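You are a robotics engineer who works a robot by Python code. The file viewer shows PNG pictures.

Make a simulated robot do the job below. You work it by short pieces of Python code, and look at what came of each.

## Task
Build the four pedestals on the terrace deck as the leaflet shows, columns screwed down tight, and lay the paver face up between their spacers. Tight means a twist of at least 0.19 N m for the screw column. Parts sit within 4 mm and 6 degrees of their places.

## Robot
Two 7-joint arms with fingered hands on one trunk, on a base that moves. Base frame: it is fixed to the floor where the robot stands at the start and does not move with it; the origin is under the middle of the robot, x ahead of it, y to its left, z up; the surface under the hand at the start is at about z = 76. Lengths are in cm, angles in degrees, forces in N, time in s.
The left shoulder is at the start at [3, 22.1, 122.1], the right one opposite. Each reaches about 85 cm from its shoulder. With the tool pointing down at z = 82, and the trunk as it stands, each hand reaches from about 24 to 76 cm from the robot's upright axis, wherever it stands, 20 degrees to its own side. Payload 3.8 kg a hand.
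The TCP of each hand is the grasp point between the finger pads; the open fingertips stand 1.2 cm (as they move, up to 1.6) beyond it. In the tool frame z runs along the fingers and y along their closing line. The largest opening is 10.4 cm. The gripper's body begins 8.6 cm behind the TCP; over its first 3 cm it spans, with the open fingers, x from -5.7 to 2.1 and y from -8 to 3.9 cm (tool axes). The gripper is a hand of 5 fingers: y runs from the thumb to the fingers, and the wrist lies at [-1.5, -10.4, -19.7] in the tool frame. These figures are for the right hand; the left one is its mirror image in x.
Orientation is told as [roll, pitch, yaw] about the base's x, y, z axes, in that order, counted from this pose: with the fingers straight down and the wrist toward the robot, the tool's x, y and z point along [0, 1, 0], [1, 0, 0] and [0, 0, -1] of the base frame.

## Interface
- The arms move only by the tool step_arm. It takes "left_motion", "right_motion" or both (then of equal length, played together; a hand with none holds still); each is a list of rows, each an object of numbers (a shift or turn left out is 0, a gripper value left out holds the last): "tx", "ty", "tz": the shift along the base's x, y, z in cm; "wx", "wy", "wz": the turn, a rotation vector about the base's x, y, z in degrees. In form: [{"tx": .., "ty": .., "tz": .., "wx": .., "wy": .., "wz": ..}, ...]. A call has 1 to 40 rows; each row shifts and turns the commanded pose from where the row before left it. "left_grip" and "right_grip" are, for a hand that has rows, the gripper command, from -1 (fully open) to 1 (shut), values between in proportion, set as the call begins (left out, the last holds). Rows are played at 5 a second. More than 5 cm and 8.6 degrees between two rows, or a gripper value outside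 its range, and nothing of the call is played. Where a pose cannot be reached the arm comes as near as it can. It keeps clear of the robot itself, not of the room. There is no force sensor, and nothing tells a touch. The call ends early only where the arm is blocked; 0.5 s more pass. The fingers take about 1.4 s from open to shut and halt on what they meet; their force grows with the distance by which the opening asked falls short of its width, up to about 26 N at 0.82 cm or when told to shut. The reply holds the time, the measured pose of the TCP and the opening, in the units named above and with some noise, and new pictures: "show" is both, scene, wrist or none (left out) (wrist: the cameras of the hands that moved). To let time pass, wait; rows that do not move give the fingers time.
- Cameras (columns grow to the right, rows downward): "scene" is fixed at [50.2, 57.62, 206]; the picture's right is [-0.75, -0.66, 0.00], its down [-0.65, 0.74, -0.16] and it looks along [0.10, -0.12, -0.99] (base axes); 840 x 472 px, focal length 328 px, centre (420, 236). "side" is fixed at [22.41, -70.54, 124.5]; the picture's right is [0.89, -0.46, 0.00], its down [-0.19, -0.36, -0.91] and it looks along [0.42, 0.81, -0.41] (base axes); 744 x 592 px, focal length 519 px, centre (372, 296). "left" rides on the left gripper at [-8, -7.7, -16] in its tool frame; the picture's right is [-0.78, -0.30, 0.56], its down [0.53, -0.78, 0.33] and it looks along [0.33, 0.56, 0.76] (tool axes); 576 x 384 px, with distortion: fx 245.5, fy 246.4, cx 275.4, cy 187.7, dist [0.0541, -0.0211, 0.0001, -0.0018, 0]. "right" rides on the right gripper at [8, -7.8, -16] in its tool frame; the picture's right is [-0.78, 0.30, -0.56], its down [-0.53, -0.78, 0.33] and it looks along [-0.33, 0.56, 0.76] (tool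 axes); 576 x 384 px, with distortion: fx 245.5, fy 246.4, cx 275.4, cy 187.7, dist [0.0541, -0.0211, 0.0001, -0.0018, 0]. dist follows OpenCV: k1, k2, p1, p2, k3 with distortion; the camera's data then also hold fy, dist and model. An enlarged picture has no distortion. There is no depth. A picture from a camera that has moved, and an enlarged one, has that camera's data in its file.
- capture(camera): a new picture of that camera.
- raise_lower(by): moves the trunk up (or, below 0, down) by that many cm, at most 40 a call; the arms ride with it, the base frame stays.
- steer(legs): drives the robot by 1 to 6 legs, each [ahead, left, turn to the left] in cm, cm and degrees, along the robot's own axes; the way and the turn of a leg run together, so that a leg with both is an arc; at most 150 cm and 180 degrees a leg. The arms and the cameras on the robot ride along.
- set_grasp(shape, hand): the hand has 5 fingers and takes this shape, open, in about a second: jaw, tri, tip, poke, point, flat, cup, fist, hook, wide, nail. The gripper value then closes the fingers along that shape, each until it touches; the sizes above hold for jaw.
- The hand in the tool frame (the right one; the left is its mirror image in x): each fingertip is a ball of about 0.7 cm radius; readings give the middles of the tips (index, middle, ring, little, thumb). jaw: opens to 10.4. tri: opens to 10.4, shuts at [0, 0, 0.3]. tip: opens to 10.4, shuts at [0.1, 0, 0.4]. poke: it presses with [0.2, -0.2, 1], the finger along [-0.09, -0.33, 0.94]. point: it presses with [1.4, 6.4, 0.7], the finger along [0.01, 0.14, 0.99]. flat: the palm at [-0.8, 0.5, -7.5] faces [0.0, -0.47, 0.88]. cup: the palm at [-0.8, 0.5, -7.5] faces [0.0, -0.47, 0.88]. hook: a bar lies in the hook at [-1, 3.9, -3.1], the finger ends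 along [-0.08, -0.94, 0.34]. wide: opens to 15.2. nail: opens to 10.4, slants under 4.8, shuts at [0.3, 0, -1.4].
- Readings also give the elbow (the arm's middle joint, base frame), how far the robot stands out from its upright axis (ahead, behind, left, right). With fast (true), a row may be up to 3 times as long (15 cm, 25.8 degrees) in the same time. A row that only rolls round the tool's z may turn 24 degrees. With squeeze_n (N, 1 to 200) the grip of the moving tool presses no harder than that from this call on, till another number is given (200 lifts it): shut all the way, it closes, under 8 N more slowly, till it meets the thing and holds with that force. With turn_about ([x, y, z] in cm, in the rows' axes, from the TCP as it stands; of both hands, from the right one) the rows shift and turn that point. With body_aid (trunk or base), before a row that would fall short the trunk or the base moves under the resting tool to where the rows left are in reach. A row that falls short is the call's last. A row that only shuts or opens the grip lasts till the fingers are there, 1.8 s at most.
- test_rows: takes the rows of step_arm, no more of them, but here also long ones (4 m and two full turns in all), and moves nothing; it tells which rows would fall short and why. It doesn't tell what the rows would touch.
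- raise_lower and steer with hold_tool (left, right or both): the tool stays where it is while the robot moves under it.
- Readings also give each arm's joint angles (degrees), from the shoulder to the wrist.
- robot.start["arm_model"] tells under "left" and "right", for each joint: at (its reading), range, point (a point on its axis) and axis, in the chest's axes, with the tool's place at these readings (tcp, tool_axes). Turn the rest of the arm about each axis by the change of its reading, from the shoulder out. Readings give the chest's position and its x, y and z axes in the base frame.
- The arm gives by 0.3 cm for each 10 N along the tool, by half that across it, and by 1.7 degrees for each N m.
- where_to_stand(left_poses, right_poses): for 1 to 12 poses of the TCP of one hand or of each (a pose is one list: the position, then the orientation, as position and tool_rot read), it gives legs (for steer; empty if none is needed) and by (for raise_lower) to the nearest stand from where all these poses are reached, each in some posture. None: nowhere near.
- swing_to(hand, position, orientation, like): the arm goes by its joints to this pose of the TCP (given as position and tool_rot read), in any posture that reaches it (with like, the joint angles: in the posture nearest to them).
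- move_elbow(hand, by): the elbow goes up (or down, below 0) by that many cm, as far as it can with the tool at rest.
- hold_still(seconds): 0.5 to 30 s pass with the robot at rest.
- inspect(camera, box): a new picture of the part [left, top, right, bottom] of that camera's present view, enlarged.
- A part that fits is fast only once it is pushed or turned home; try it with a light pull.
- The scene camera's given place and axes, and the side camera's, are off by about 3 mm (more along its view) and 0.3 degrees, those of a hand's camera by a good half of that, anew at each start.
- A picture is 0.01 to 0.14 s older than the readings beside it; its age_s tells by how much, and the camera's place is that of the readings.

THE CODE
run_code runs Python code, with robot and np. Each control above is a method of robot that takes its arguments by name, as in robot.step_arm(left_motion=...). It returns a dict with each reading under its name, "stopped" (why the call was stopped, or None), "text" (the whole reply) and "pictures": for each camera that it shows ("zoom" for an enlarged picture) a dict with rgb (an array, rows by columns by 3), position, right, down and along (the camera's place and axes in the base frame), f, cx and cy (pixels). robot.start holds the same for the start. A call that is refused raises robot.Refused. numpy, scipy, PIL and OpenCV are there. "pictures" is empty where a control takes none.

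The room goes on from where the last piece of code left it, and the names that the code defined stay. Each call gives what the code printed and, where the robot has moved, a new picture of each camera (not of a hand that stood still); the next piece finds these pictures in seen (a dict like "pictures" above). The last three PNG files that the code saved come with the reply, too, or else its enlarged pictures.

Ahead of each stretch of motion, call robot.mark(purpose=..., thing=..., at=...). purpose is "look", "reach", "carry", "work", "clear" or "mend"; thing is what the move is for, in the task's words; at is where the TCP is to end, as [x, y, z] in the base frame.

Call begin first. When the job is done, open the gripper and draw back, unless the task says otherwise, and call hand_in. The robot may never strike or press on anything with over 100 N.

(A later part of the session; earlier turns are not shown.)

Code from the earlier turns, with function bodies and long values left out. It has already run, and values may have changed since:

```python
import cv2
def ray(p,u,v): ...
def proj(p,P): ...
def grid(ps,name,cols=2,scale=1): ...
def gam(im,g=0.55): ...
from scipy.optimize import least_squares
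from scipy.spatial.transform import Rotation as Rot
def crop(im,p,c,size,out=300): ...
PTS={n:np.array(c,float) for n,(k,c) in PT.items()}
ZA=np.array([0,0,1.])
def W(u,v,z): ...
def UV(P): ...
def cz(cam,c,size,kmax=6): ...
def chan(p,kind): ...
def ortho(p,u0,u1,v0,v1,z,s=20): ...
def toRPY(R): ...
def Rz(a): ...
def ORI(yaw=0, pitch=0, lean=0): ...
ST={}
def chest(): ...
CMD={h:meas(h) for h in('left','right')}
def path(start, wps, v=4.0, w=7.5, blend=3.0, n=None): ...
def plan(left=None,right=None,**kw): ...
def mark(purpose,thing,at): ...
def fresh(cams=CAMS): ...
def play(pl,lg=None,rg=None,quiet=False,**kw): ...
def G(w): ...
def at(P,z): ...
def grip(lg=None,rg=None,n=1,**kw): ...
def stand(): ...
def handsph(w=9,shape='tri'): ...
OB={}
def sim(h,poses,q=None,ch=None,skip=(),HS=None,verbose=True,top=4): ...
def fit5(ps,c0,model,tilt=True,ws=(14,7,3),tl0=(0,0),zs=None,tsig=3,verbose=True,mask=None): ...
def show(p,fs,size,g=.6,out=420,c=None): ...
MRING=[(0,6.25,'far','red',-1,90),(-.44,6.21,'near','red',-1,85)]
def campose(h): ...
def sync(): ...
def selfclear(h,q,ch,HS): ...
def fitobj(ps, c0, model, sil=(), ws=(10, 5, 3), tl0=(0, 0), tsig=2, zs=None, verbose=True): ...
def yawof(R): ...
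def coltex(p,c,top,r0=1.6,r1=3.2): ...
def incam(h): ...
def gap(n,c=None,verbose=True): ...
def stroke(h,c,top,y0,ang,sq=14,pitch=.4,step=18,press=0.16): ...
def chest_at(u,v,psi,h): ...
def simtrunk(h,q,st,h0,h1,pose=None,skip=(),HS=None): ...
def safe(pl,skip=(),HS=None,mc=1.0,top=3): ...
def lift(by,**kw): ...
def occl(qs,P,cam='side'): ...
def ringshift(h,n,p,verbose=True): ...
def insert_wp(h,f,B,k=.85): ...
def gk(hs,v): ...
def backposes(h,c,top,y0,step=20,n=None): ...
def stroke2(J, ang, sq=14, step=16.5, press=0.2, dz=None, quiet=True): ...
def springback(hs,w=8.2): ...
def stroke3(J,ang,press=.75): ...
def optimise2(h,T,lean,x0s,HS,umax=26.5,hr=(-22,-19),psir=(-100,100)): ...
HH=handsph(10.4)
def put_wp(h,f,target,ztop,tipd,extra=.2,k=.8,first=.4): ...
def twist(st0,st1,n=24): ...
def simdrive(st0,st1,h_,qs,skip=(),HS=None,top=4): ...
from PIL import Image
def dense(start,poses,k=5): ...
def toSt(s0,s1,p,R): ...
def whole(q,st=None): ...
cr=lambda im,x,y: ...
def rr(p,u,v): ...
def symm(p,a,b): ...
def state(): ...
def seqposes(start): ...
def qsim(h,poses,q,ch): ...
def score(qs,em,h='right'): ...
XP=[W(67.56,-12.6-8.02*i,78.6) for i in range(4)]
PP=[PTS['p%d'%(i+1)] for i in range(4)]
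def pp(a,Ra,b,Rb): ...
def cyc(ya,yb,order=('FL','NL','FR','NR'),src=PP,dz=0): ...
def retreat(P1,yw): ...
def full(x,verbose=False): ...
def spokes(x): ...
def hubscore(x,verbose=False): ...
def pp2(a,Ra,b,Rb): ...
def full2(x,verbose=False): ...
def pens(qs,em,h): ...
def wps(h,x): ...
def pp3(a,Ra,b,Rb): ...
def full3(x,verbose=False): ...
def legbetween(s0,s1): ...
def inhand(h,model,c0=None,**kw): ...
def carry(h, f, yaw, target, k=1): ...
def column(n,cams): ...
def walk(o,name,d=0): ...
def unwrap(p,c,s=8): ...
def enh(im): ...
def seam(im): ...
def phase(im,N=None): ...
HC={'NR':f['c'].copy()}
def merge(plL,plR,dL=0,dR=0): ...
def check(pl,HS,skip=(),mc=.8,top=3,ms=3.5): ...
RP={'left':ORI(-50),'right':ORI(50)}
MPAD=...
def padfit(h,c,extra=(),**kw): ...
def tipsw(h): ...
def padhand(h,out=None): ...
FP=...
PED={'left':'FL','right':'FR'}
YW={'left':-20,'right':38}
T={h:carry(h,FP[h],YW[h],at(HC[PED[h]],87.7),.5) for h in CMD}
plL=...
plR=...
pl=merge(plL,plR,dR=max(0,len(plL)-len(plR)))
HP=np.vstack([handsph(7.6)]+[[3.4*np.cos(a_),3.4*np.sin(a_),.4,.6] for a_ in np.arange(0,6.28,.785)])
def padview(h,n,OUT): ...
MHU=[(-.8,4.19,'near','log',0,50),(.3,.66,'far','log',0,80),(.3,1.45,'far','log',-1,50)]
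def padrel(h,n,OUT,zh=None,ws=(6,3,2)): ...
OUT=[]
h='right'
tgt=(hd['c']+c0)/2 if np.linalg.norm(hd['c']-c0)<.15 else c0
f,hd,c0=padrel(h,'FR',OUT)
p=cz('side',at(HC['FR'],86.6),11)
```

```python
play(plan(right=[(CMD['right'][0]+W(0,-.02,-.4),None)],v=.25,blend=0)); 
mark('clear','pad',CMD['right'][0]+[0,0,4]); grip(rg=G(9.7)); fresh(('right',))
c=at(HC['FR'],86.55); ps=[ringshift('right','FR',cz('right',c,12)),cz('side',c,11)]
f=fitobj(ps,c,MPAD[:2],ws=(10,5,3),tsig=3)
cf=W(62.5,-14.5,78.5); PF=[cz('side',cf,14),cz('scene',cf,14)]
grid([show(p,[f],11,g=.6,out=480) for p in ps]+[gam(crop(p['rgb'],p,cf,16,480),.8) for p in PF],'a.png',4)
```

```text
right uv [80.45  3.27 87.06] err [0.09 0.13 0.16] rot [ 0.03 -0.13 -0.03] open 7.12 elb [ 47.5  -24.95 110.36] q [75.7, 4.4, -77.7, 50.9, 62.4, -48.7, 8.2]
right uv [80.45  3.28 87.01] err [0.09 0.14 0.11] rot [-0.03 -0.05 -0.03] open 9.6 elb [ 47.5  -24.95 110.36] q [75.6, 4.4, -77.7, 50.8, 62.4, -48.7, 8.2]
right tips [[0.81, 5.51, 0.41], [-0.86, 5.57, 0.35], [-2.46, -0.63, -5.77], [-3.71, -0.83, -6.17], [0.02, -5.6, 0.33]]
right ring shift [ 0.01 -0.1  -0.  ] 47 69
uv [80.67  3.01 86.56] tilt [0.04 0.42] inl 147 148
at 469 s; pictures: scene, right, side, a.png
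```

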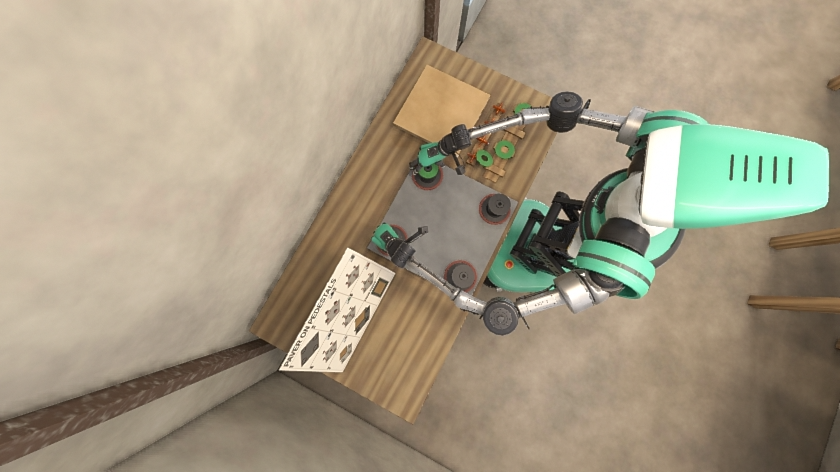

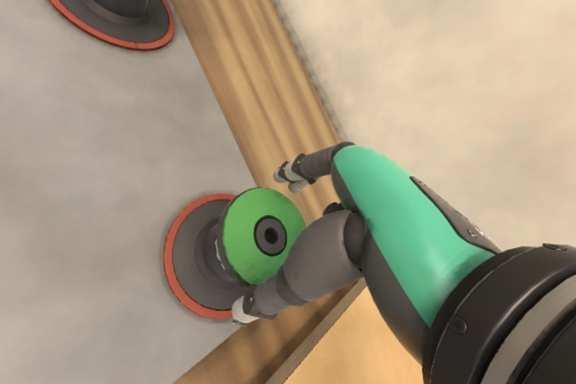

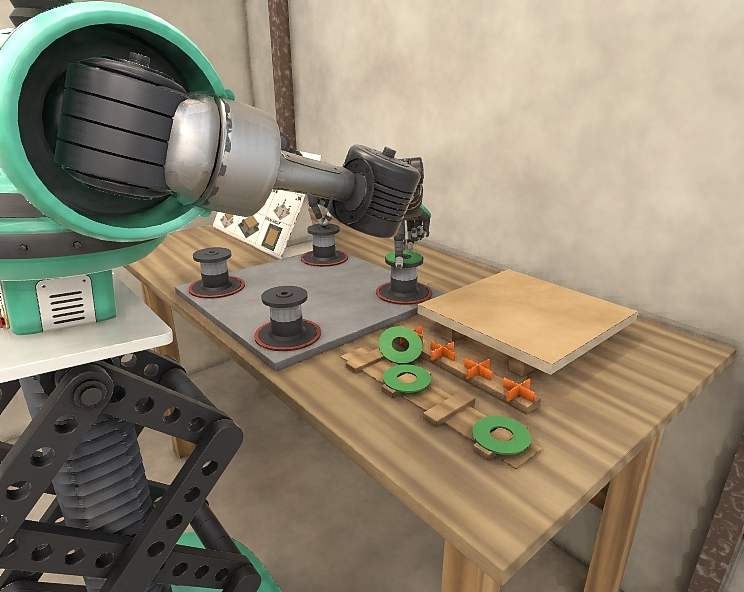

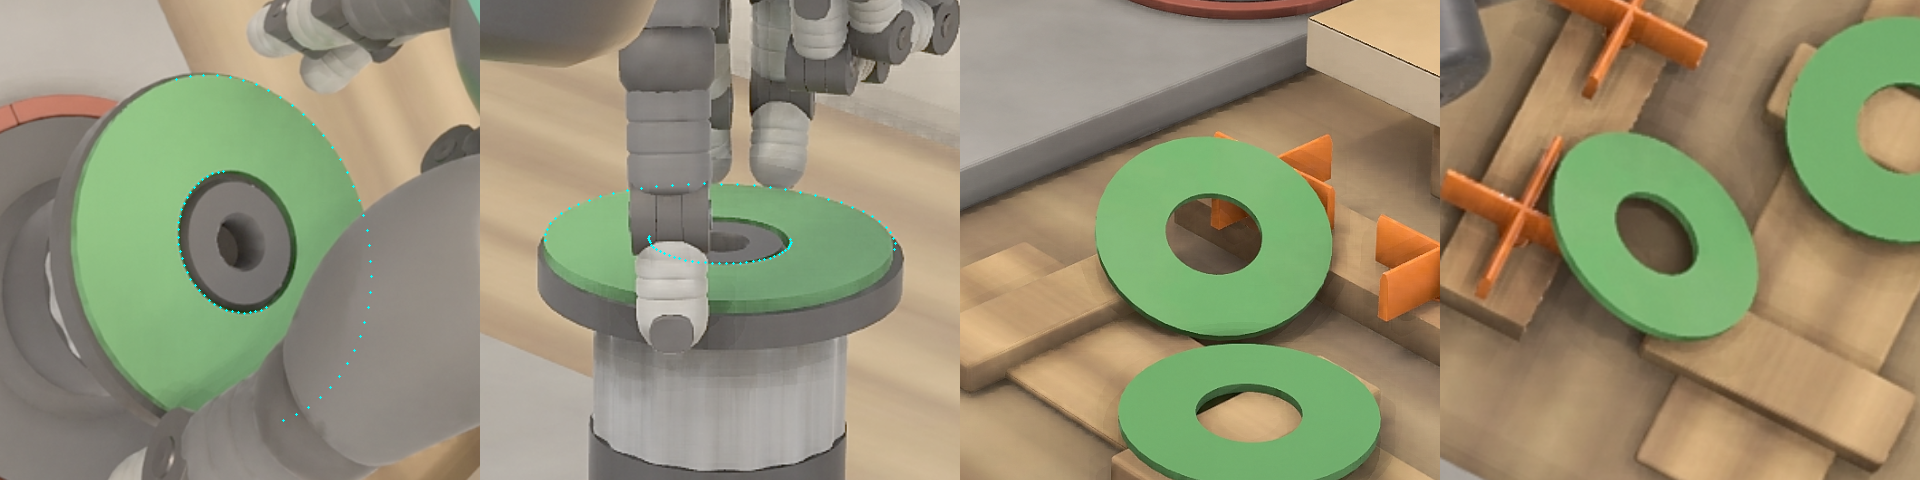

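```python
def gcontours(p,c,size=16):
    g=chan(p,'green'); im=p['rgb'].astype(float); m=((im[...,1]>im[...,0]*1.18)&(im[...,1]>im[...,2]*1.18)).astype(np.uint8)
    n,lab=cv2.connectedComponents(m); u,v=proj(p,c); best=None
    cs,hi=cv2.findContours(m,cv2.RETR_CCOMP,cv2.CHAIN_APPROX_NONE)
    k=min([i for i in range(len(cs)) if hi[0][i][3]>=0 and len(cs[i])>40],key=lambda i:np.linalg.norm(cs[i][:,0].mean(0)-[u,v]))
    return cs[hi[0][k][3]][:,0]+.5,cs[k][:,0]+.5
def fitpad3(ps,c0,n0):
    D=[(p,)+gcontours(p,c0) for p in ps]
    def res(x):
        c=x[:3]; n=np.array([x[3],x[4],1.]); n/=np.linalg.norm(n); o=[]
        for p,out,inn in D:
            for pts,r0,sg in((out[::3],4.0,1),(inn[::2],1.63,-1)):
                d=np.array([ray(p,u,v)[1] for u,v in pts]); O=np.array(p['position']); rr_=[]
                for dz in(0,-.3):
                    cc=c+dz*n; X=O+d*(((cc-O)@n)/(d@n))[:,None]; rr_.append(np.linalg.norm(X-cc,axis=1))
                o.append((np.minimum(*rr_) if sg>0 else np.maximum(*rr_))-r0)
        return np.concatenate(o)
    s=least_squares(res,np.r_[c0,n0[0]/n0[2],n0[1]/n0[2]],loss='cauchy',f_scale=.05); n=np.array([s.x[3],s.x[4],1.]); n/=np.linalg.norm(n)
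    print('c',UV(s.x[:3]).round(2),'n',UV(n).round(3),'tilt',np.degrees(np.arccos(n[2])).round(1),'rms',np.median(abs(s.fun)).round(3)); return s.x[:3],n
cF,nF=fitpad3(PF,W(63,-15,78.5),W(-.4,-.2,.9))
e1=np.cross(ZA,nF); e1/=np.linalg.norm(e1); e2=np.cross(nF,e1); print('level dir',UV(e1).round(2),'uphill',UV(e2).round(2))
for a_ in range(0,360,30): print(a_,UV(cF-.15*nF+4*(np.cos(np.radians(a_))*e1+np.sin(np.radians(a_))*e2)).round(1))
sc=cz('scene',W(65,-16,78),24); Image.fromarray(gam(ortho(sc,52,78,-30,-2,78.3,s=30),.8)).save('a.png')
```

```text
c [ 63.27 -14.37  78.41] n [-0.22 -0.4   0.89] tilt 27.1 rms 0.029
level dir [ 0.87 -0.49  0.  ] uphill [0.43 0.78 0.46]
0 [ 66.8 -16.3  78.3]
30 [ 67.2 -14.4  79.2]
60 [ 66.6 -12.6  79.9]
90 [ 65.  -11.2  80.1]
120 [ 63.1 -10.6  79.9]
150 [ 61.1 -11.1  79.2]
180 [ 59.8 -12.4  78.3]
210 [ 59.4 -14.2  77.4]
240 [ 60.1 -16.   76.7]
270 [ 61.6 -17.4  76.5]
300 [ 63.6 -18.   76.7]
330 [ 65.5 -17.5  77.4]
at 469 s; pictures: a.png
```

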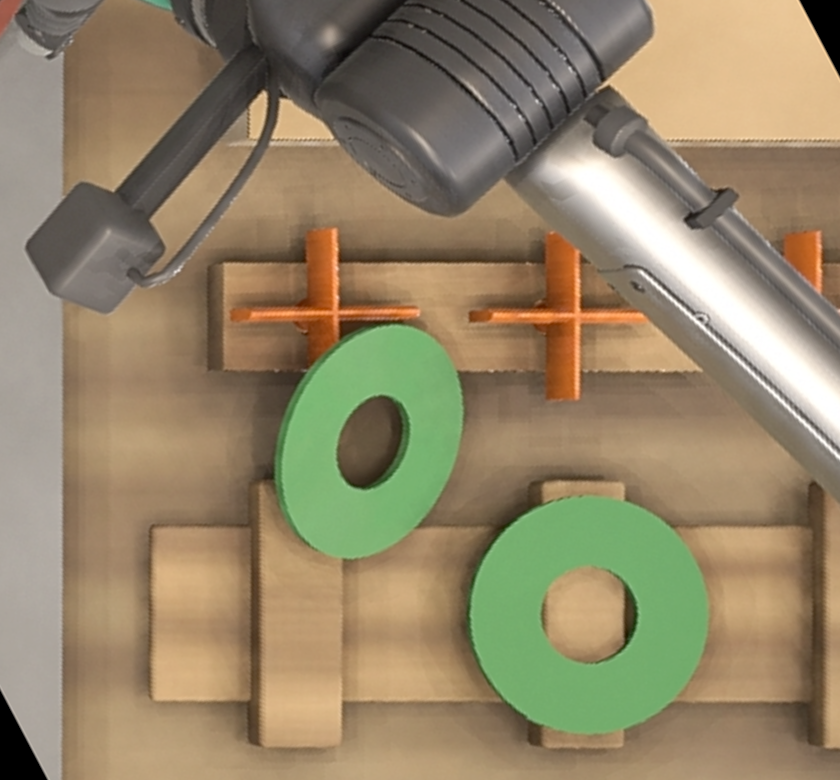

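```python
def ringgrasp(c,n,a_):
    e1=np.cross(ZA,n); e1/=np.linalg.norm(e1); e2=np.cross(n,e1); y=np.cos(np.radians(a_))*e1+np.sin(np.radians(a_))*e2; z=-n
    return c-.15*n+2.78*y+.37*n,np.stack([np.cross(y,z),y,z],1)
sync(); OB['FR']=(UV(PTS['FR']),4.2,77,86.6); OB['F']=(UV(cF),3.6,76,80.2)
gF,RF=ringgrasp(cF,nF,105); print(UV(gF),yawof(RF),np.linalg.det(RF))
pR,pL=CMD['right'][0],CMD['left'][0]
plR=path(CMD['right'],[(pR+[0,0,3.5],None),(W(68,-8,89.5),Rot.from_matrix([CMD['right'][1],RF]).mean([.35,.65]).as_matrix()),(gF+6*nF,RF),(gF+3.2*nF,RF)],v=[2.6,4,3,1.8])
plL=path(CMD['left'],[(pL+[0,0,2],None),(W(68,24,92),ORI(-42))],v=[2,3])
pl=merge(plL,plR); ok=check(pl,{'left':HH,'right':handsph(7)},mc=.3,top=5)
q=sim('right',dense(plR[-1],[(gF,RF)],4),q=check.QS['right'][-1],HS=handsph(3.7),skip=('F',),top=6); print(selfclear('right',q,chest(),handsph(3.7)))
Rs=ORI(60); gS=at(PP[0],78.25)+2.78*Rs[:,1]
sim('right',dense((gF,RF),[(gF+2.5*nF,RF),(gS+[0,0,3],Rs),(gS,Rs)],5),q=q,HS=handsph(2.3),skip=('F',),top=6);
```

```text
[ 63.76 -12.02  79.83] 77.6810351211411 1.0000000000000002
left err 0.0 q [ 67.  72. -70. 102.  90. -49. -16.] margin 41 j4 el [ 31.  46. 115.] [('FL', (1.4, 37, 0)), ('leaf', (5.5, 42, 1)), ('wedge', (10.5, 19, 0)), ('NL', (10.7, 29, 23)), ('deck', (14.3, 27, 0))]
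right err 0.0 q [ 40.  55. -60.  97. 121. -34. -81.] margin 27 j2 el [ 31. -48. 105.] [('F', (-0.3, 29, 23)), ('FR', (0.1, 33, 0)), ('x2', (3.2, 29, 23)), ('x1', (3.5, 29, 23)), ('p2', (3.6, 29, 23))]
rows 12 arms apart 18.4 j6max [-48, -30]
right err 0.0 q [ 39.  50. -61.  92. 120. -34. -85.] margin 43 j5 el [ 32. -46. 103.] [('x1', (1.0, 29, 3)), ('x2', (3.2, 28, 3)), ('p2', (3.8, 28, 3)), ('paver', (5.1, 44, 3)), ('table', (5.4, 27, 3)), ('x3', (7.5, 21, 3))]
(np.float64(5.452326814041742), np.float64(20.394476250634995))
right err 0.0 q [ 59.  49. -84. 107.  61. -39.  -1.] margin 33 j4 el [ 37. -46. 107.] [('x1', (0.8, 29, 0)), ('x2', (3.6, 28, 0)), ('p2', (4.4, 28, 0)), ('paver', (5.4, 44, 0)), ('table', (5.9, 27, 0)), ('x3', (7.9, 21, 0))]
at 469 s; pictures: none, as the robot has not moved
```

```python
plR=path(CMD['right'],[(pR+[0,0,3.5],None),(W(68,-8,89.5),Rot.from_matrix([CMD['right'][1],RF]).mean([.35,.65]).as_matrix()),(gF+6.5*nF,RF),(gF+3.8*nF,RF)],v=[2.6,4,3,1.8])
plL=path(CMD['left'],[(pL+[0,0,2.5],None),(W(68,24,92),ORI(-42))],v=[2,3])
pl=merge(plL,plR)
mark('mend','fallen pad',gF)
if check(pl,handsph(9.6),mc=.3,skip=('F',),top=3): play(pl,lg=G(9.7)); sync()
pr=cz('right',cF,13); c2,n2=fitpad3([pr],cF,nF); c3,n3=fitpad3([pr]+PF,cF,nF)
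def tl_of(n): v=np.cross(ZA,n); return (v/np.linalg.norm(v)*np.arccos(n[2]))[:2]
grid([show(pr,[dict(c=c3,tl=tl_of(n3),model=[(0,4,'all','g',0),(0,1.63,'all','g',0)]),dict(c=cF,tl=tl_of(nF),model=[(0,4,'all','g',0),(0,1.63,'all','g',0)])],14,g=.8,out=600)],'a.png',1)
```

```text
left err 0.0 q [ 67.  72. -70. 102.  90. -49. -16.] margin 41 j4 el [ 31.  46. 115.] [('FL', (1.2, 37, 0)), ('leaf', (5.5, 42, 1)), ('wedge', (10.5, 19, 0))]
right err 0.0 q [ 41.  56. -60.  98. 121. -34. -81.] margin 27 j2 el [ 31. -48. 105.] [('FR', (0.8, 37, 0)), ('p2', (2.8, 29, 23)), ('x2', (2.9, 29, 23))]
rows 12 arms apart 18.4 j6max [-48, -30]
left uv [68.15 23.86 92.16] err [ 0.15 -0.14  0.16] rot [ 0.29 -0.13 -0.21] open 9.3 elb [ 31.78  45.98 115.07] q [67.8, 72.2, -70.3, 102.4, 89.9, -49.4, -15.9]
right uv [ 62.8  -13.64  83.04] err [-0.12 -0.11 -0.18] rot [ 0.08 -0.07 -0.01] open 9.6 elb [ 31.03 -48.24 105.28] q [40.5, 56.0, -60.2, 98.5, 121.8, -34.1, -81.9]
c [ 63.31 -14.34  78.29] n [-0.23 -0.39  0.89] tilt 26.7 rms 0.021
c [ 63.26 -14.38  78.41] n [-0.22 -0.4   0.89] tilt 27.0 rms 0.031
at 472 s; pictures: scene, right, left, side, a.png
```

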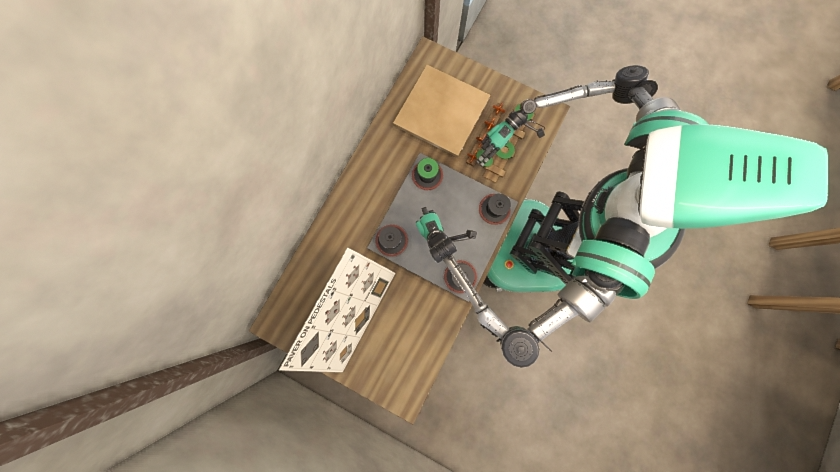

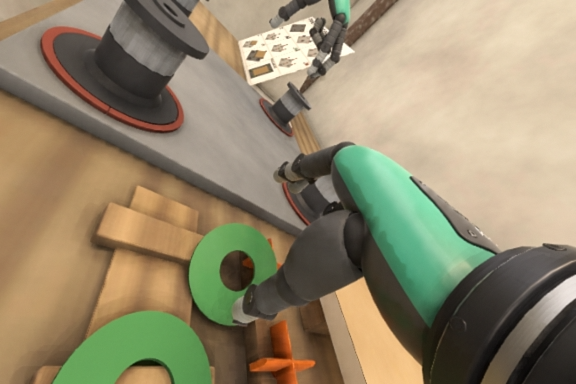

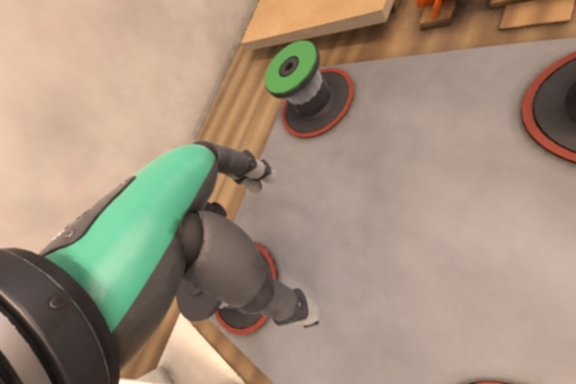

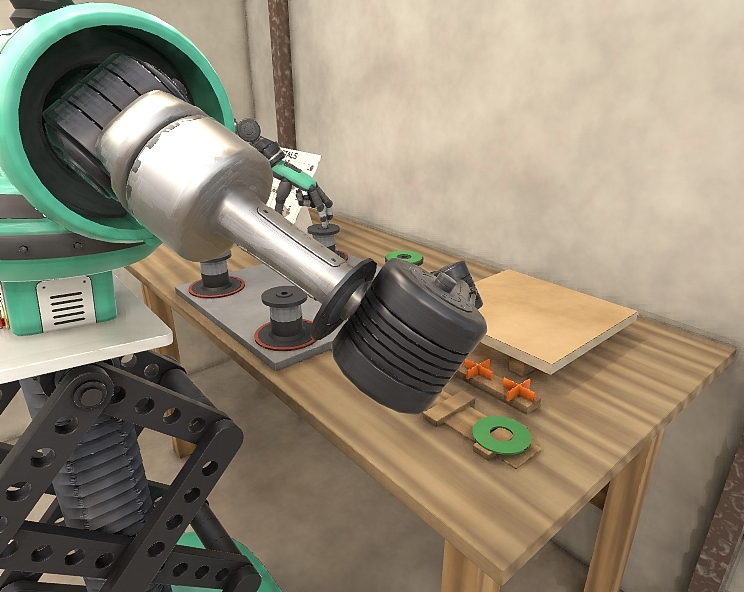

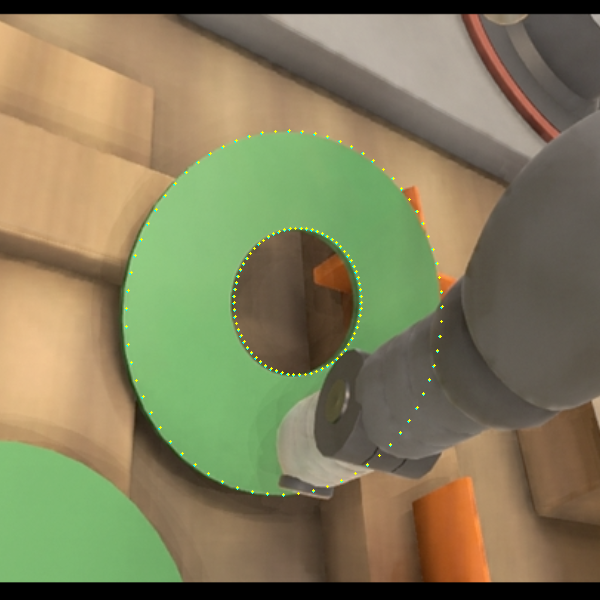

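```python
cF=(c2+c3)/2; gF,RF=ringgrasp(cF,n3,105); nF=n3; gF=gF-.05*nF
play(plan(right=[(gF+2.2*nF,RF),(gF,RF)],v=[.5,.8],blend=0),rg=G(3.8)); fresh(('right',))
p0,R=campose('right'); pr=cz('right',cF,13)
f=fitobj([pr],cF,MPAD[:3],ws=(10,5,3),tl0=tl_of(nF),tsig=1.5); print('pad in hand',(R.T@(f['c']-p0)).round(2),(R.T@f['ax']).round(2),ST['right_fingertips'])
grid([show(pr,[f],14,g=.8,out=600),gam(crop(*(lambda q:(q['rgb'],q))(cz('scene',cF,16)),cF,16,600),.8)],'a.png',2)
```

```text
right uv [ 63.87 -11.91  79.72] err [0.07 0.08 0.  ] rot [0.21 0.32 0.13] open 3.83 elb [ 32.26 -46.25 102.95] q [39.7, 49.6, -60.9, 91.6, 120.1, -34.0, -84.2]
uv [ 63.34 -14.36  78.31] tilt [ 23.02 -13.37] inl 128 134
pad in hand [ 0.1  -2.83  0.19] [ 0.01  0.01 -1.  ] [[0.93, 2.58, 0.46], [-0.81, 2.6, 0.4], [-2.51, -0.68, -5.53], [-3.68, -0.84, -6.21], [0.09, -2.54, 0.25]]
at 474 s; pictures: scene, right, side, a.png
```

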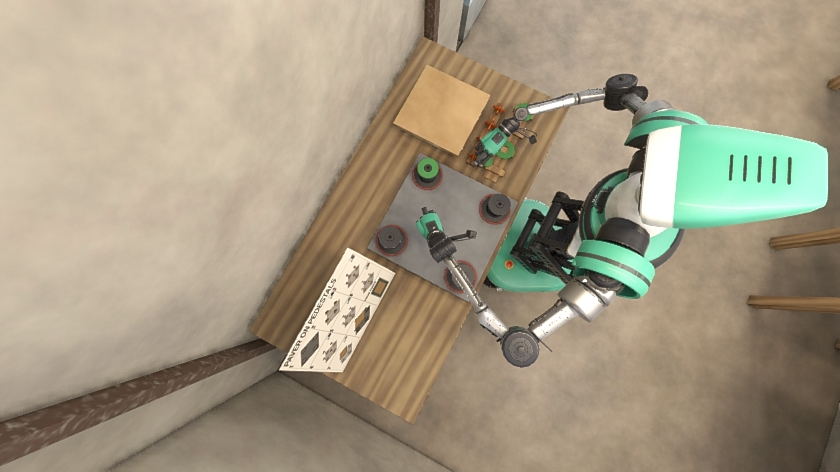

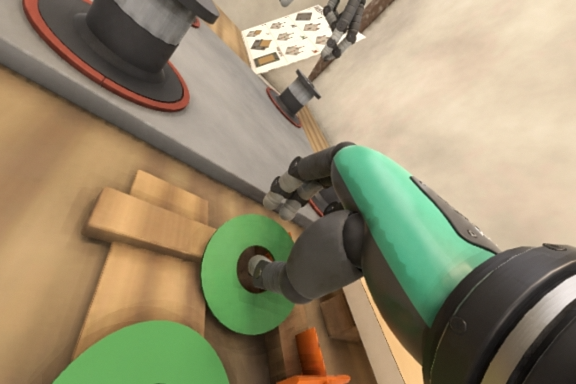

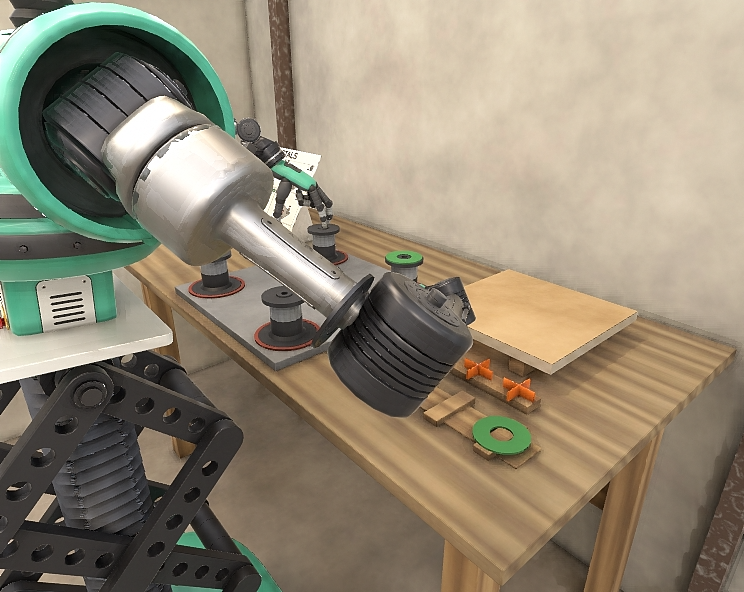

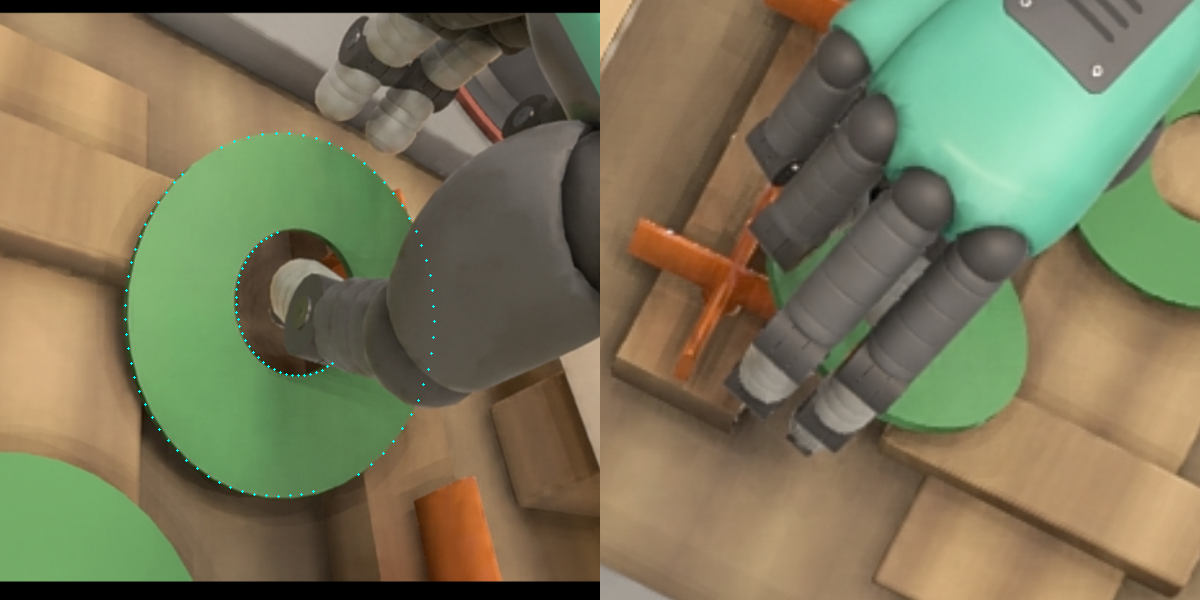

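```python
grip(rg=1,squeeze_n=10); fresh(('right',))
def ringheld(OUT=None):
    p0,R=campose('right'); c0=p0+R@[0,-2.8,.2]; pr=cz('right',c0,13); n=-R[:,2]
    f=fitobj([pr],c0,MPAD[:3],ws=(14,7,3),tl0=tl_of(n),tsig=4,verbose=False); print('pad in hand',(R.T@(f['c']-p0)).round(2),(R.T@f['ax']).round(2),f['n'],f['N'],ST['right_fingertips'][:2],ST['right_fingertips'][4])
    if OUT is not None: OUT.append(show(pr,[f],14,g=.8,out=500))
    return f,R.T@(f['c']-p0),R.T@f['ax']
OUT=[]; f,ci,ni=ringheld(OUT)
if ST['right_opening']>1.4 and abs(ci[2]-.2)<.25 and ni[2]<-.99:
    play(plan(right=[(CMD['right'][0]+1.2*nF+[0,0,1.6],None)],v=.9)); sync(); f,ci,ni=ringheld(OUT)
grid(OUT,'a.png',2)
```

```text
right uv [ 63.87 -11.95  79.72] err [0.07 0.04 0.  ] rot [0.07 0.16 0.05] open 1.83 elb [ 32.26 -46.25 102.95] q [39.7, 49.6, -60.9, 91.7, 120.1, -33.9, -84.1]
right tips [[0.86, 1.49, 0.41], [-0.85, 1.49, 0.41], [-2.49, -0.73, -5.68], [-3.61, -0.78, -6.32], [0.06, -1.69, 0.29]]
pad in hand [ 0.06 -2.78  0.24] [ 0.02  0.01 -1.  ] 128 135 [[0.86, 1.49, 0.41], [-0.85, 1.49, 0.41]] [0.06, -1.69, 0.29]
right uv [ 63.61 -12.37  82.35] err [ 0.07  0.09 -0.04] rot [0.07 0.16 0.05] open 1.82 elb [ 32.02 -46.94 104.11] q [41.1, 52.9, -60.5, 96.2, 118.9, -34.0, -79.7]
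pad in hand [ 0.06 -2.76  0.17] [ 0.04  0.01 -1.  ] 123 135 [[0.86, 1.49, 0.41], [-0.91, 1.47, 0.3]] [0.06, -1.69, 0.29]
at 477 s; pictures: scene, right, side, a.png
```

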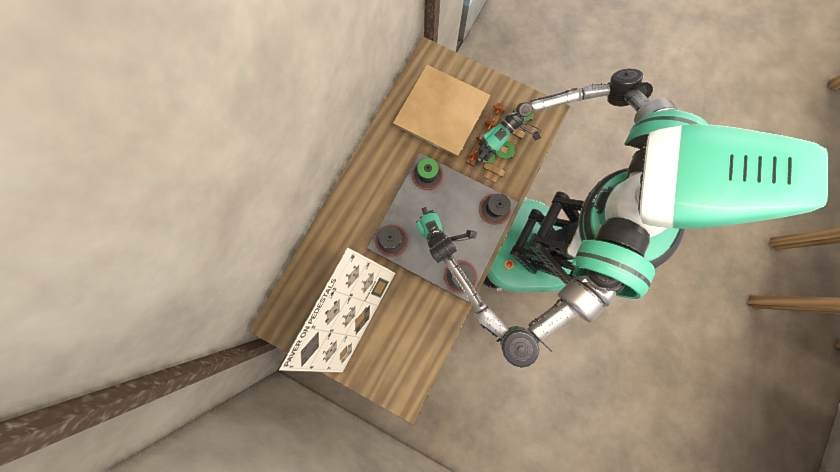

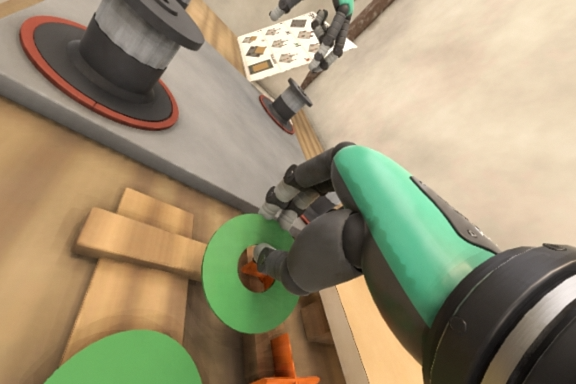

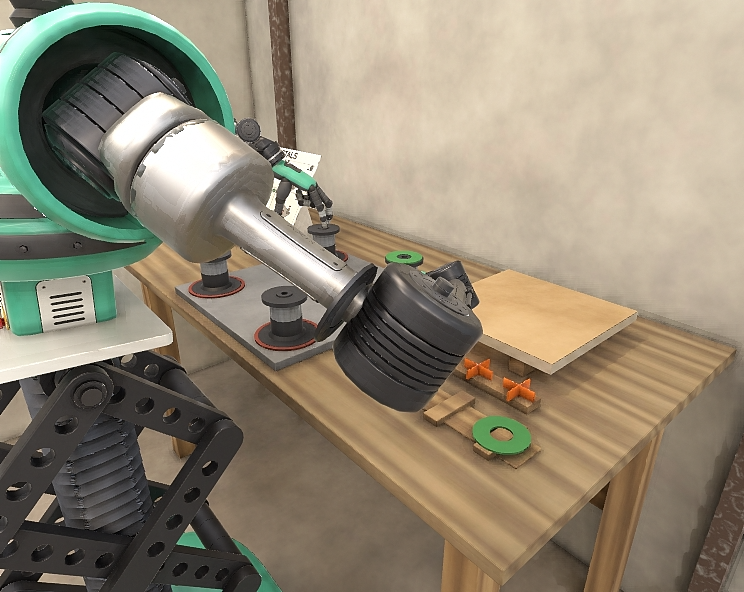

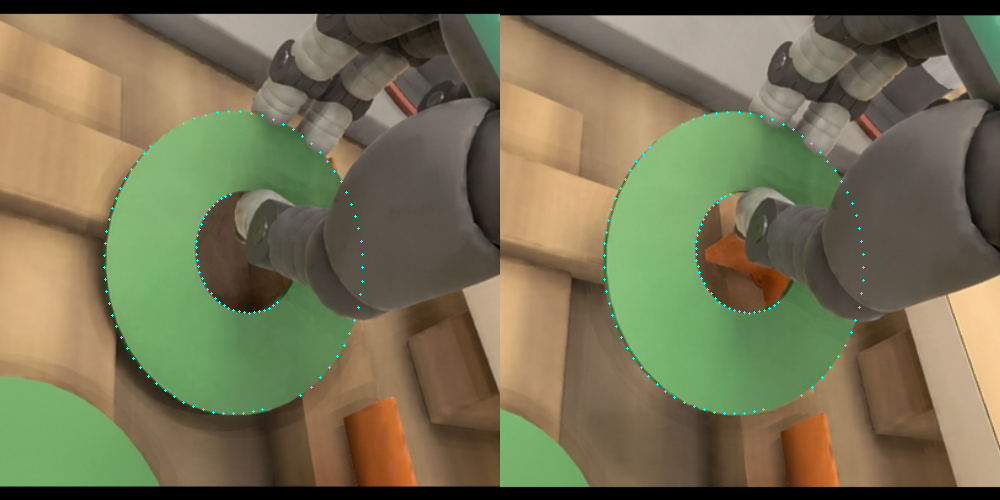

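```python
p0,R=CMD['right']; fh=dict(c=p0+R@ci,ax=R@ni); fh['tl']=tl_of(fh['ax'])
ax_=np.cross(fh['ax'],ZA); Rl=Rot.from_rotvec(ax_/np.linalg.norm(ax_)*np.arccos(fh['ax'][2])).as_matrix()@R; Rl=Rz(62-yawof(Rl))@Rl
gS=at(PP[0]-Rl@ci,78.3); print(UV(gS),toRPY(Rl).round(1))
del OB['F']
pl=plan(right=[(gS+[0,0,3.2]+W(1,0,0),Rl),(gS+[0,0,1.0],Rl),(gS,Rl)],v=[2,1.3,.6],w=6)
if check(pl,handsph(2.3),mc=.5,top=4):
    play(pl); grip(rg=G(3.9)); fresh(('right',))
    f,p=padfit('right',PP[0],tsig=2,zs=.05); p2=cz('scene',XP[0],12)
    grid([show(p,[f],13,g=.8,out=500),gam(crop(p2['rgb'],p2,XP[0],12,500),.8)],'a.png',2)
```

```text
[ 58.86 -10.14  78.3 ] [ 2.2 -0.8 75.4]
right err 0.0 q [ 58.  49. -83. 106.  69. -39.  -9.] margin 37 j4 el [ 36. -46. 107.] [('x1', (1.8, 44, 19)), ('x2', (5.0, 29, 0)), ('p2', (5.2, 28, 19)), ('table', (6.3, 27, 19))]
rows 10 arms apart 25.3 j6max [-30, -49]
right uv [ 58.79 -10.17  78.52] err [-0.06 -0.03  0.22] rot [ 0.03 -0.27  0.19] open 1.82 elb [ 36.34 -45.97 107.09] q [58.8, 49.8, -83.5, 105.9, 68.6, -38.5, -8.4]
right uv [ 58.81 -10.2   78.57] err [-0.05 -0.05  0.27] rot [ 0.03 -0.27  0.19] open 4.15 elb [ 36.6  -45.95 107.42] q [58.8, 49.8, -83.5, 105.9, 68.6, -38.6, -8.4]
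right tips [[0.94, 2.58, 0.35], [-0.96, 2.58, 0.42], [-2.48, -0.67, -5.58], [-3.74, -0.8, -6.28], [0.0, -3.2, 0.32]]
uv [ 57.44 -12.48  77.39] tilt [0.21 0.03] inl 150 162
at 481 s; pictures: scene, right, side, a.png
```

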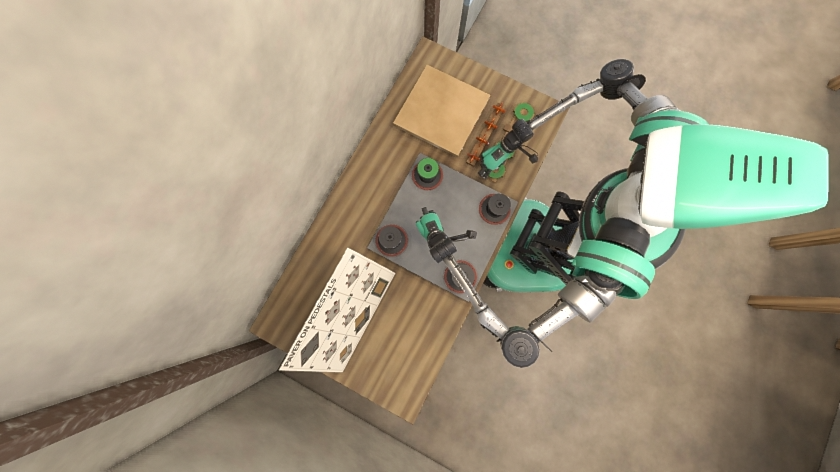

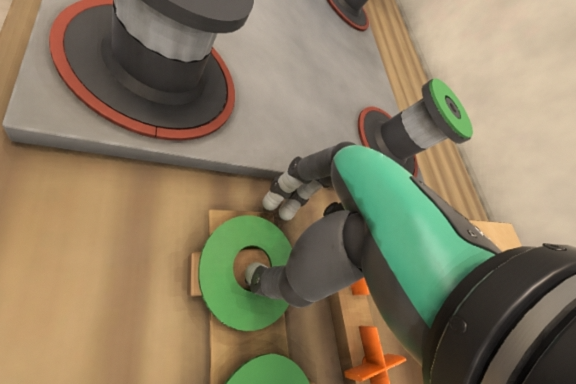

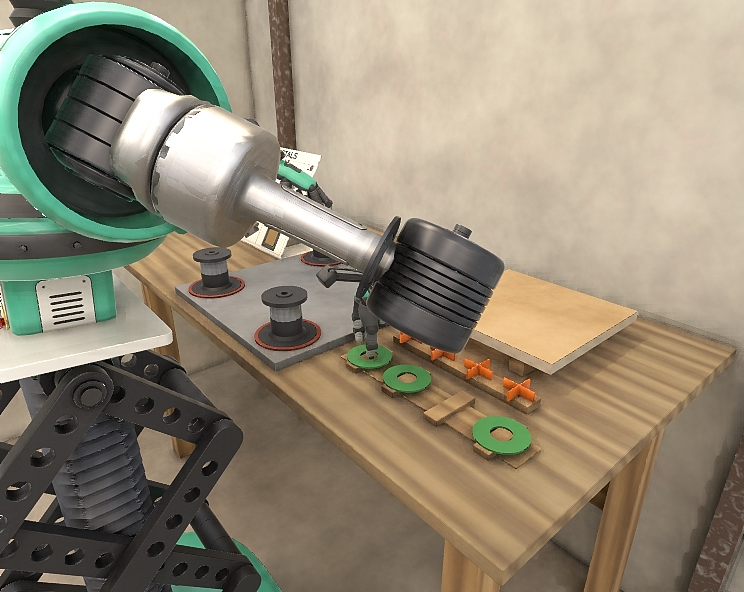

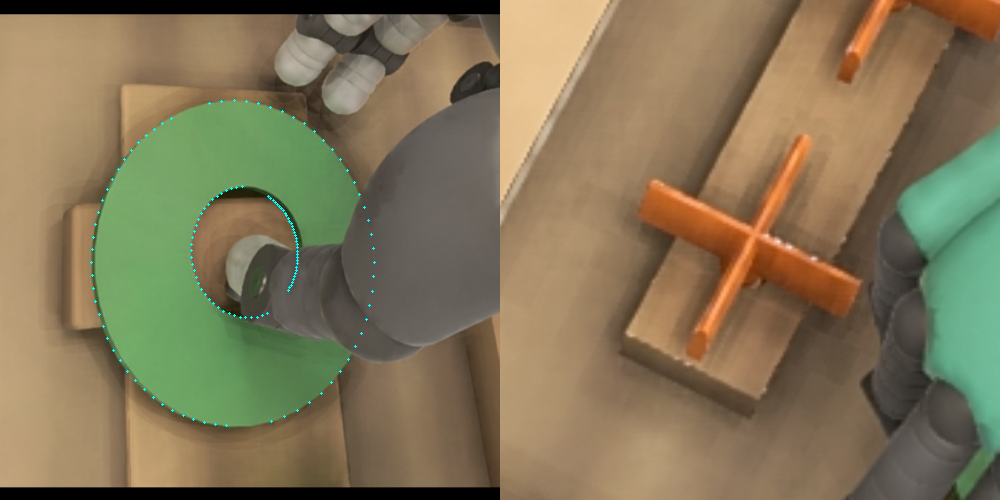

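```python
sync(); PP[0]=at(f['c'],77.53); OB['p1']=(UV(PP[0]),4.0,76,77.55)
PAD={'left':0,'right':3}; gp={h:at(PP[PAD[h]],77.7)+.1*RP[h][:,1] for h in CMD}; pR=CMD['right'][0]
plR=path(CMD['right'],[(pR+[0,0,3.5],None),(W(58,-22,85.5),ORI(56)),(at(gp['right'],84.5)+W(0,2.5,0),RP['right']),(at(gp['right'],81.2),None)],v=[2.2,4.2,4.2,2.3])
plL=path(CMD['left'],[(W(63,2,91),RP['left']),(at(gp['left'],86.5)+W(1,1,0),None),(at(gp['left'],81.2),None)],v=[4,4,2.5])
pl=merge(plL,plR,dL=max(0,len(plR)-len(plL)+1))
if check(pl,handsph(9.7),mc=.3,skip=('p1',),top=3):
    mark('clear','pad',pR+[0,0,3.5]); play({h:v[:2] for h,v in pl.items()},quiet=True)
    mark('reach','pad',gp['right']); play({h:v[2:] for h,v in pl.items()},lg=G(9.7),rg=G(9.7)); sync()
    OUT=[]; FP={}
    for h in CMD:
        FP[h],p=padfit(h,PP[PAD[h]],zs=None); print(h,UV(FP[h]['c']-PP[PAD[h]]).round(2),'cam-cmd',UV(campose(h)[0]-CMD[h][0]).round(2)); OUT.append(show(p,[FP[h]],13,g=.8,out=480))
    grid(OUT,'a.png',2)
```

```text
left err 0.0 q [ 61.  25. -86. 104.  36. -56.  37.] margin 29 j4 el [ 44.  28. 104.] [('p2', (3.0, 33, 25)), ('NR', (3.3, 29, 16)), ('x1', (3.8, 37, 25))]
right err 0.0 q [ 56.  86. -79.  99. 118. -36. -61.] margin 26 j4 el [ 23. -54. 117.] [('x1', (2.4, 44, 0)), ('p2', (2.5, 29, 0)), ('x4', (2.8, 37, 23))]
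rows 13 arms apart 16.2 j6max [-49, -36]
left uv [ 57.46 -12.43  81.18] err [-0.04  0.13 -0.02] rot [-0.27  0.17 -0.01] open 9.3 elb [ 43.39  28.26 103.9 ] q [60.4, 25.0, -85.3, 103.9, 36.3, -55.8, 36.1]
right uv [ 57.54 -41.    81.24] err [ 0.01 -0.05  0.04] rot [ 0.08 -0.06 -0.01] open 9.65 elb [ 23.38 -54.27 116.37] q [53.1, 85.9, -77.1, 99.2, 118.7, -36.0, -61.2]
uv [ 57.26 -12.66  77.54] tilt [ 0.02 -0.09] inl 192 200
left [-0.18 -0.18  0.01] cam-cmd [-0.04 -0.    0.  ]
uv [ 57.51 -41.22  77.43] tilt [ 0.05 -0.17] inl 186 189
right [ 0.05 -0.2  -0.1 ] cam-cmd [ 0.01 -0.12 -0.02]
at 484 s; pictures: scene, right, left, side, a.png
```

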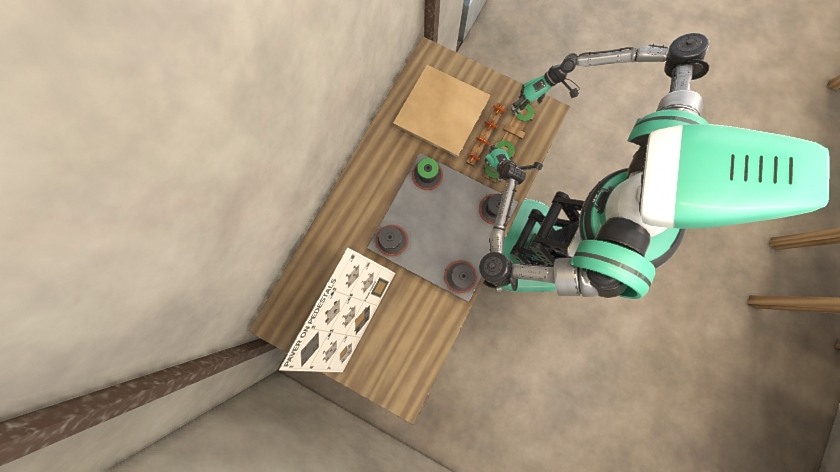

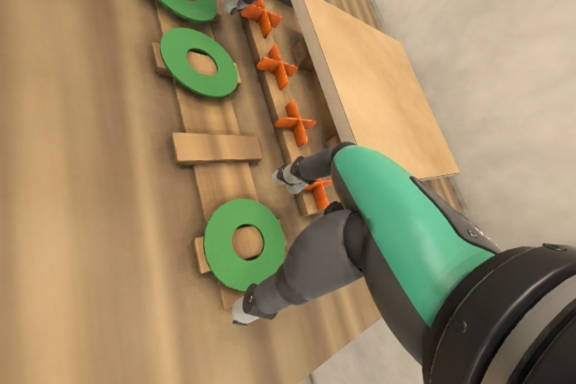

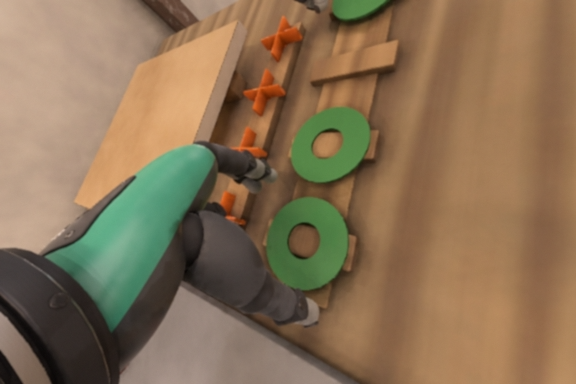

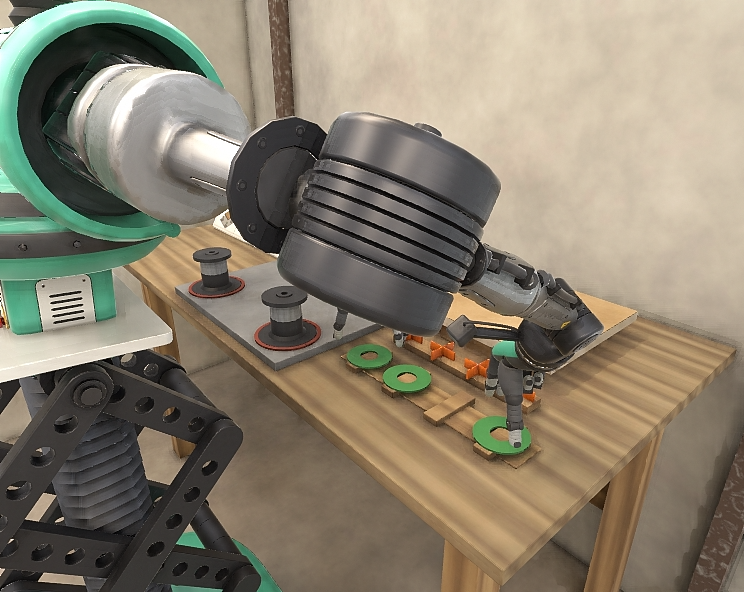

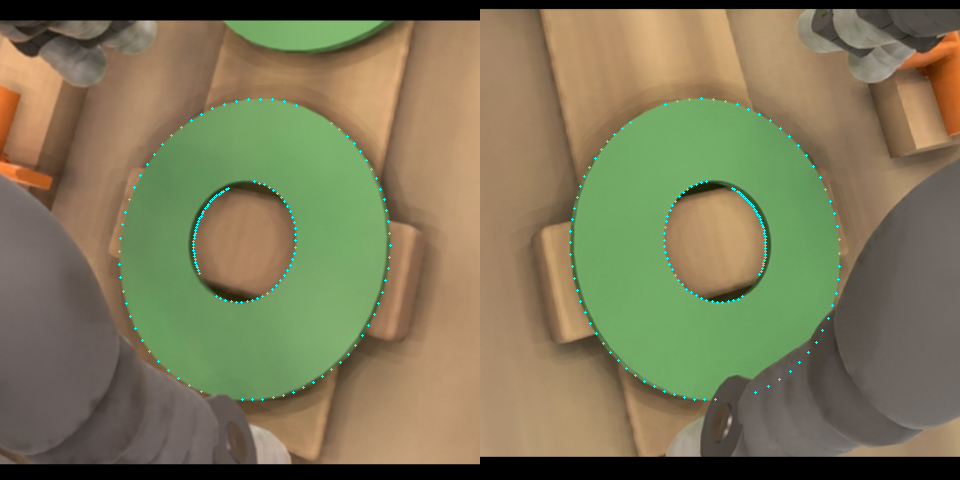

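```python
def relmove(h,c,want,R=None):
    p0,R0_=campose(h); R=CMD[h][1] if R is None else R
    return CMD[h][0]+(c-R@np.array(want)-p0)
def sinks(h,f):
    p0,R=campose(h); c=R.T@(f['c']-p0); T=np.array(ST[h+'_fingertips'])[[0,1,4]]; return (4.7-np.linalg.norm(T[:,:2]-c[:2],axis=1)).round(2),(T[:,2]-c[2]-.15).round(2)
def pickpads(hs,FP):
    gp={h:relmove(h,FP[h]['c'],[0,.05,.17],RP[h]) for h in hs}; print({h:UV(gp[h]).round(2) for h in hs})
    play(plan(**{h:[(gp[h]+[0,0,2],RP[h]),(gp[h],None)] for h in hs},v=1.4,blend=0)); fresh(hs)
    F={h:padhand(h) for h in hs}; dz={h:(campose(h)[1].T@(F[h]['c']-campose(h)[0]))[2] for h in hs}
    if any(abs(dz[h]-.2)>.13 for h in hs): print('height off',dz); return None
    grip(**gk(hs,1),squeeze_n=11,quiet=True); fresh(hs); F={h:padhand(h) for h in hs}
    for h in hs: print(h,ST[h+'_opening'],'sink, offset',*sinks(h,F[h]))
    return F
FP=pickpads(list(CMD),FP)
if FP and all(sinks(h,FP[h])[0].min()>.1 for h in CMD):
    mark('carry','pad',at(PTS['NR'],87))
    play(plan(**{h:[(CMD[h][0]+[0,0,3.5],None)] for h in CMD},v=1.4)); sync(); OUT=[]
    FP={h:padhand(h,OUT) for h in CMD}
    for h in CMD: print(h,ST[h+'_opening'],'sink, offset',*sinks(h,FP[h]))
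    grid(OUT,'a.png',2)
```

```text
{'left': array([ 57.26, -12.62,  77.7 ]), 'right': array([ 57.47, -41.15,  77.61])}
left uv [ 57.26 -12.8   77.74] err [-0.   -0.18  0.04] rot [-0.27  0.17 -0.01] open 9.3 elb [ 42.96  27.31 102.73] q [57.1, 23.5, -86.7, 99.5, 32.8, -52.1, 36.0]
right uv [ 57.47 -41.14  77.42] err [-0.01  0.01 -0.19] rot [-0.09  0.21 -0.01] open 9.65 elb [ 24.78 -53.9  114.9 ] q [50.0, 81.9, -78.0, 94.6, 120.2, -33.4, -65.2]
left in hand [0.11 0.03 0.14] tilt [ 0.1 -0.6] 166 172
right in hand [0.05 0.05 0.1 ] tilt [ 0.  -0.6] 167 169
left tips [[-0.91, 4.22, 0.37], [0.93, 4.32, 0.35], [2.5, -0.65, -5.75], [3.68, -0.81, -6.45], [0.04, -4.34, 0.28]]
right tips [[0.9, 4.47, 0.45], [-0.88, 4.49, 0.29], [-2.49, -0.64, -5.52], [-3.65, -0.92, -6.17], [0.0, -4.52, 0.27]]
left in hand [0.25 0.07 0.13] tilt [ 0.1 -0.3] 155 167
right in hand [ 0.05 -0.04  0.07] tilt [ 0.4 -1.1] 165 169
left 7.47 sink, offset [0.39 0.39 0.29] [ 0.09  0.07 -0.  ]
right 7.63 sink, offset [0.11 0.07 0.22] [0.23 0.07 0.05]
at 487 s; pictures: scene, right, left, side, 1110_zoom.png, 1114_zoom.png, 1115_zoom.png
```

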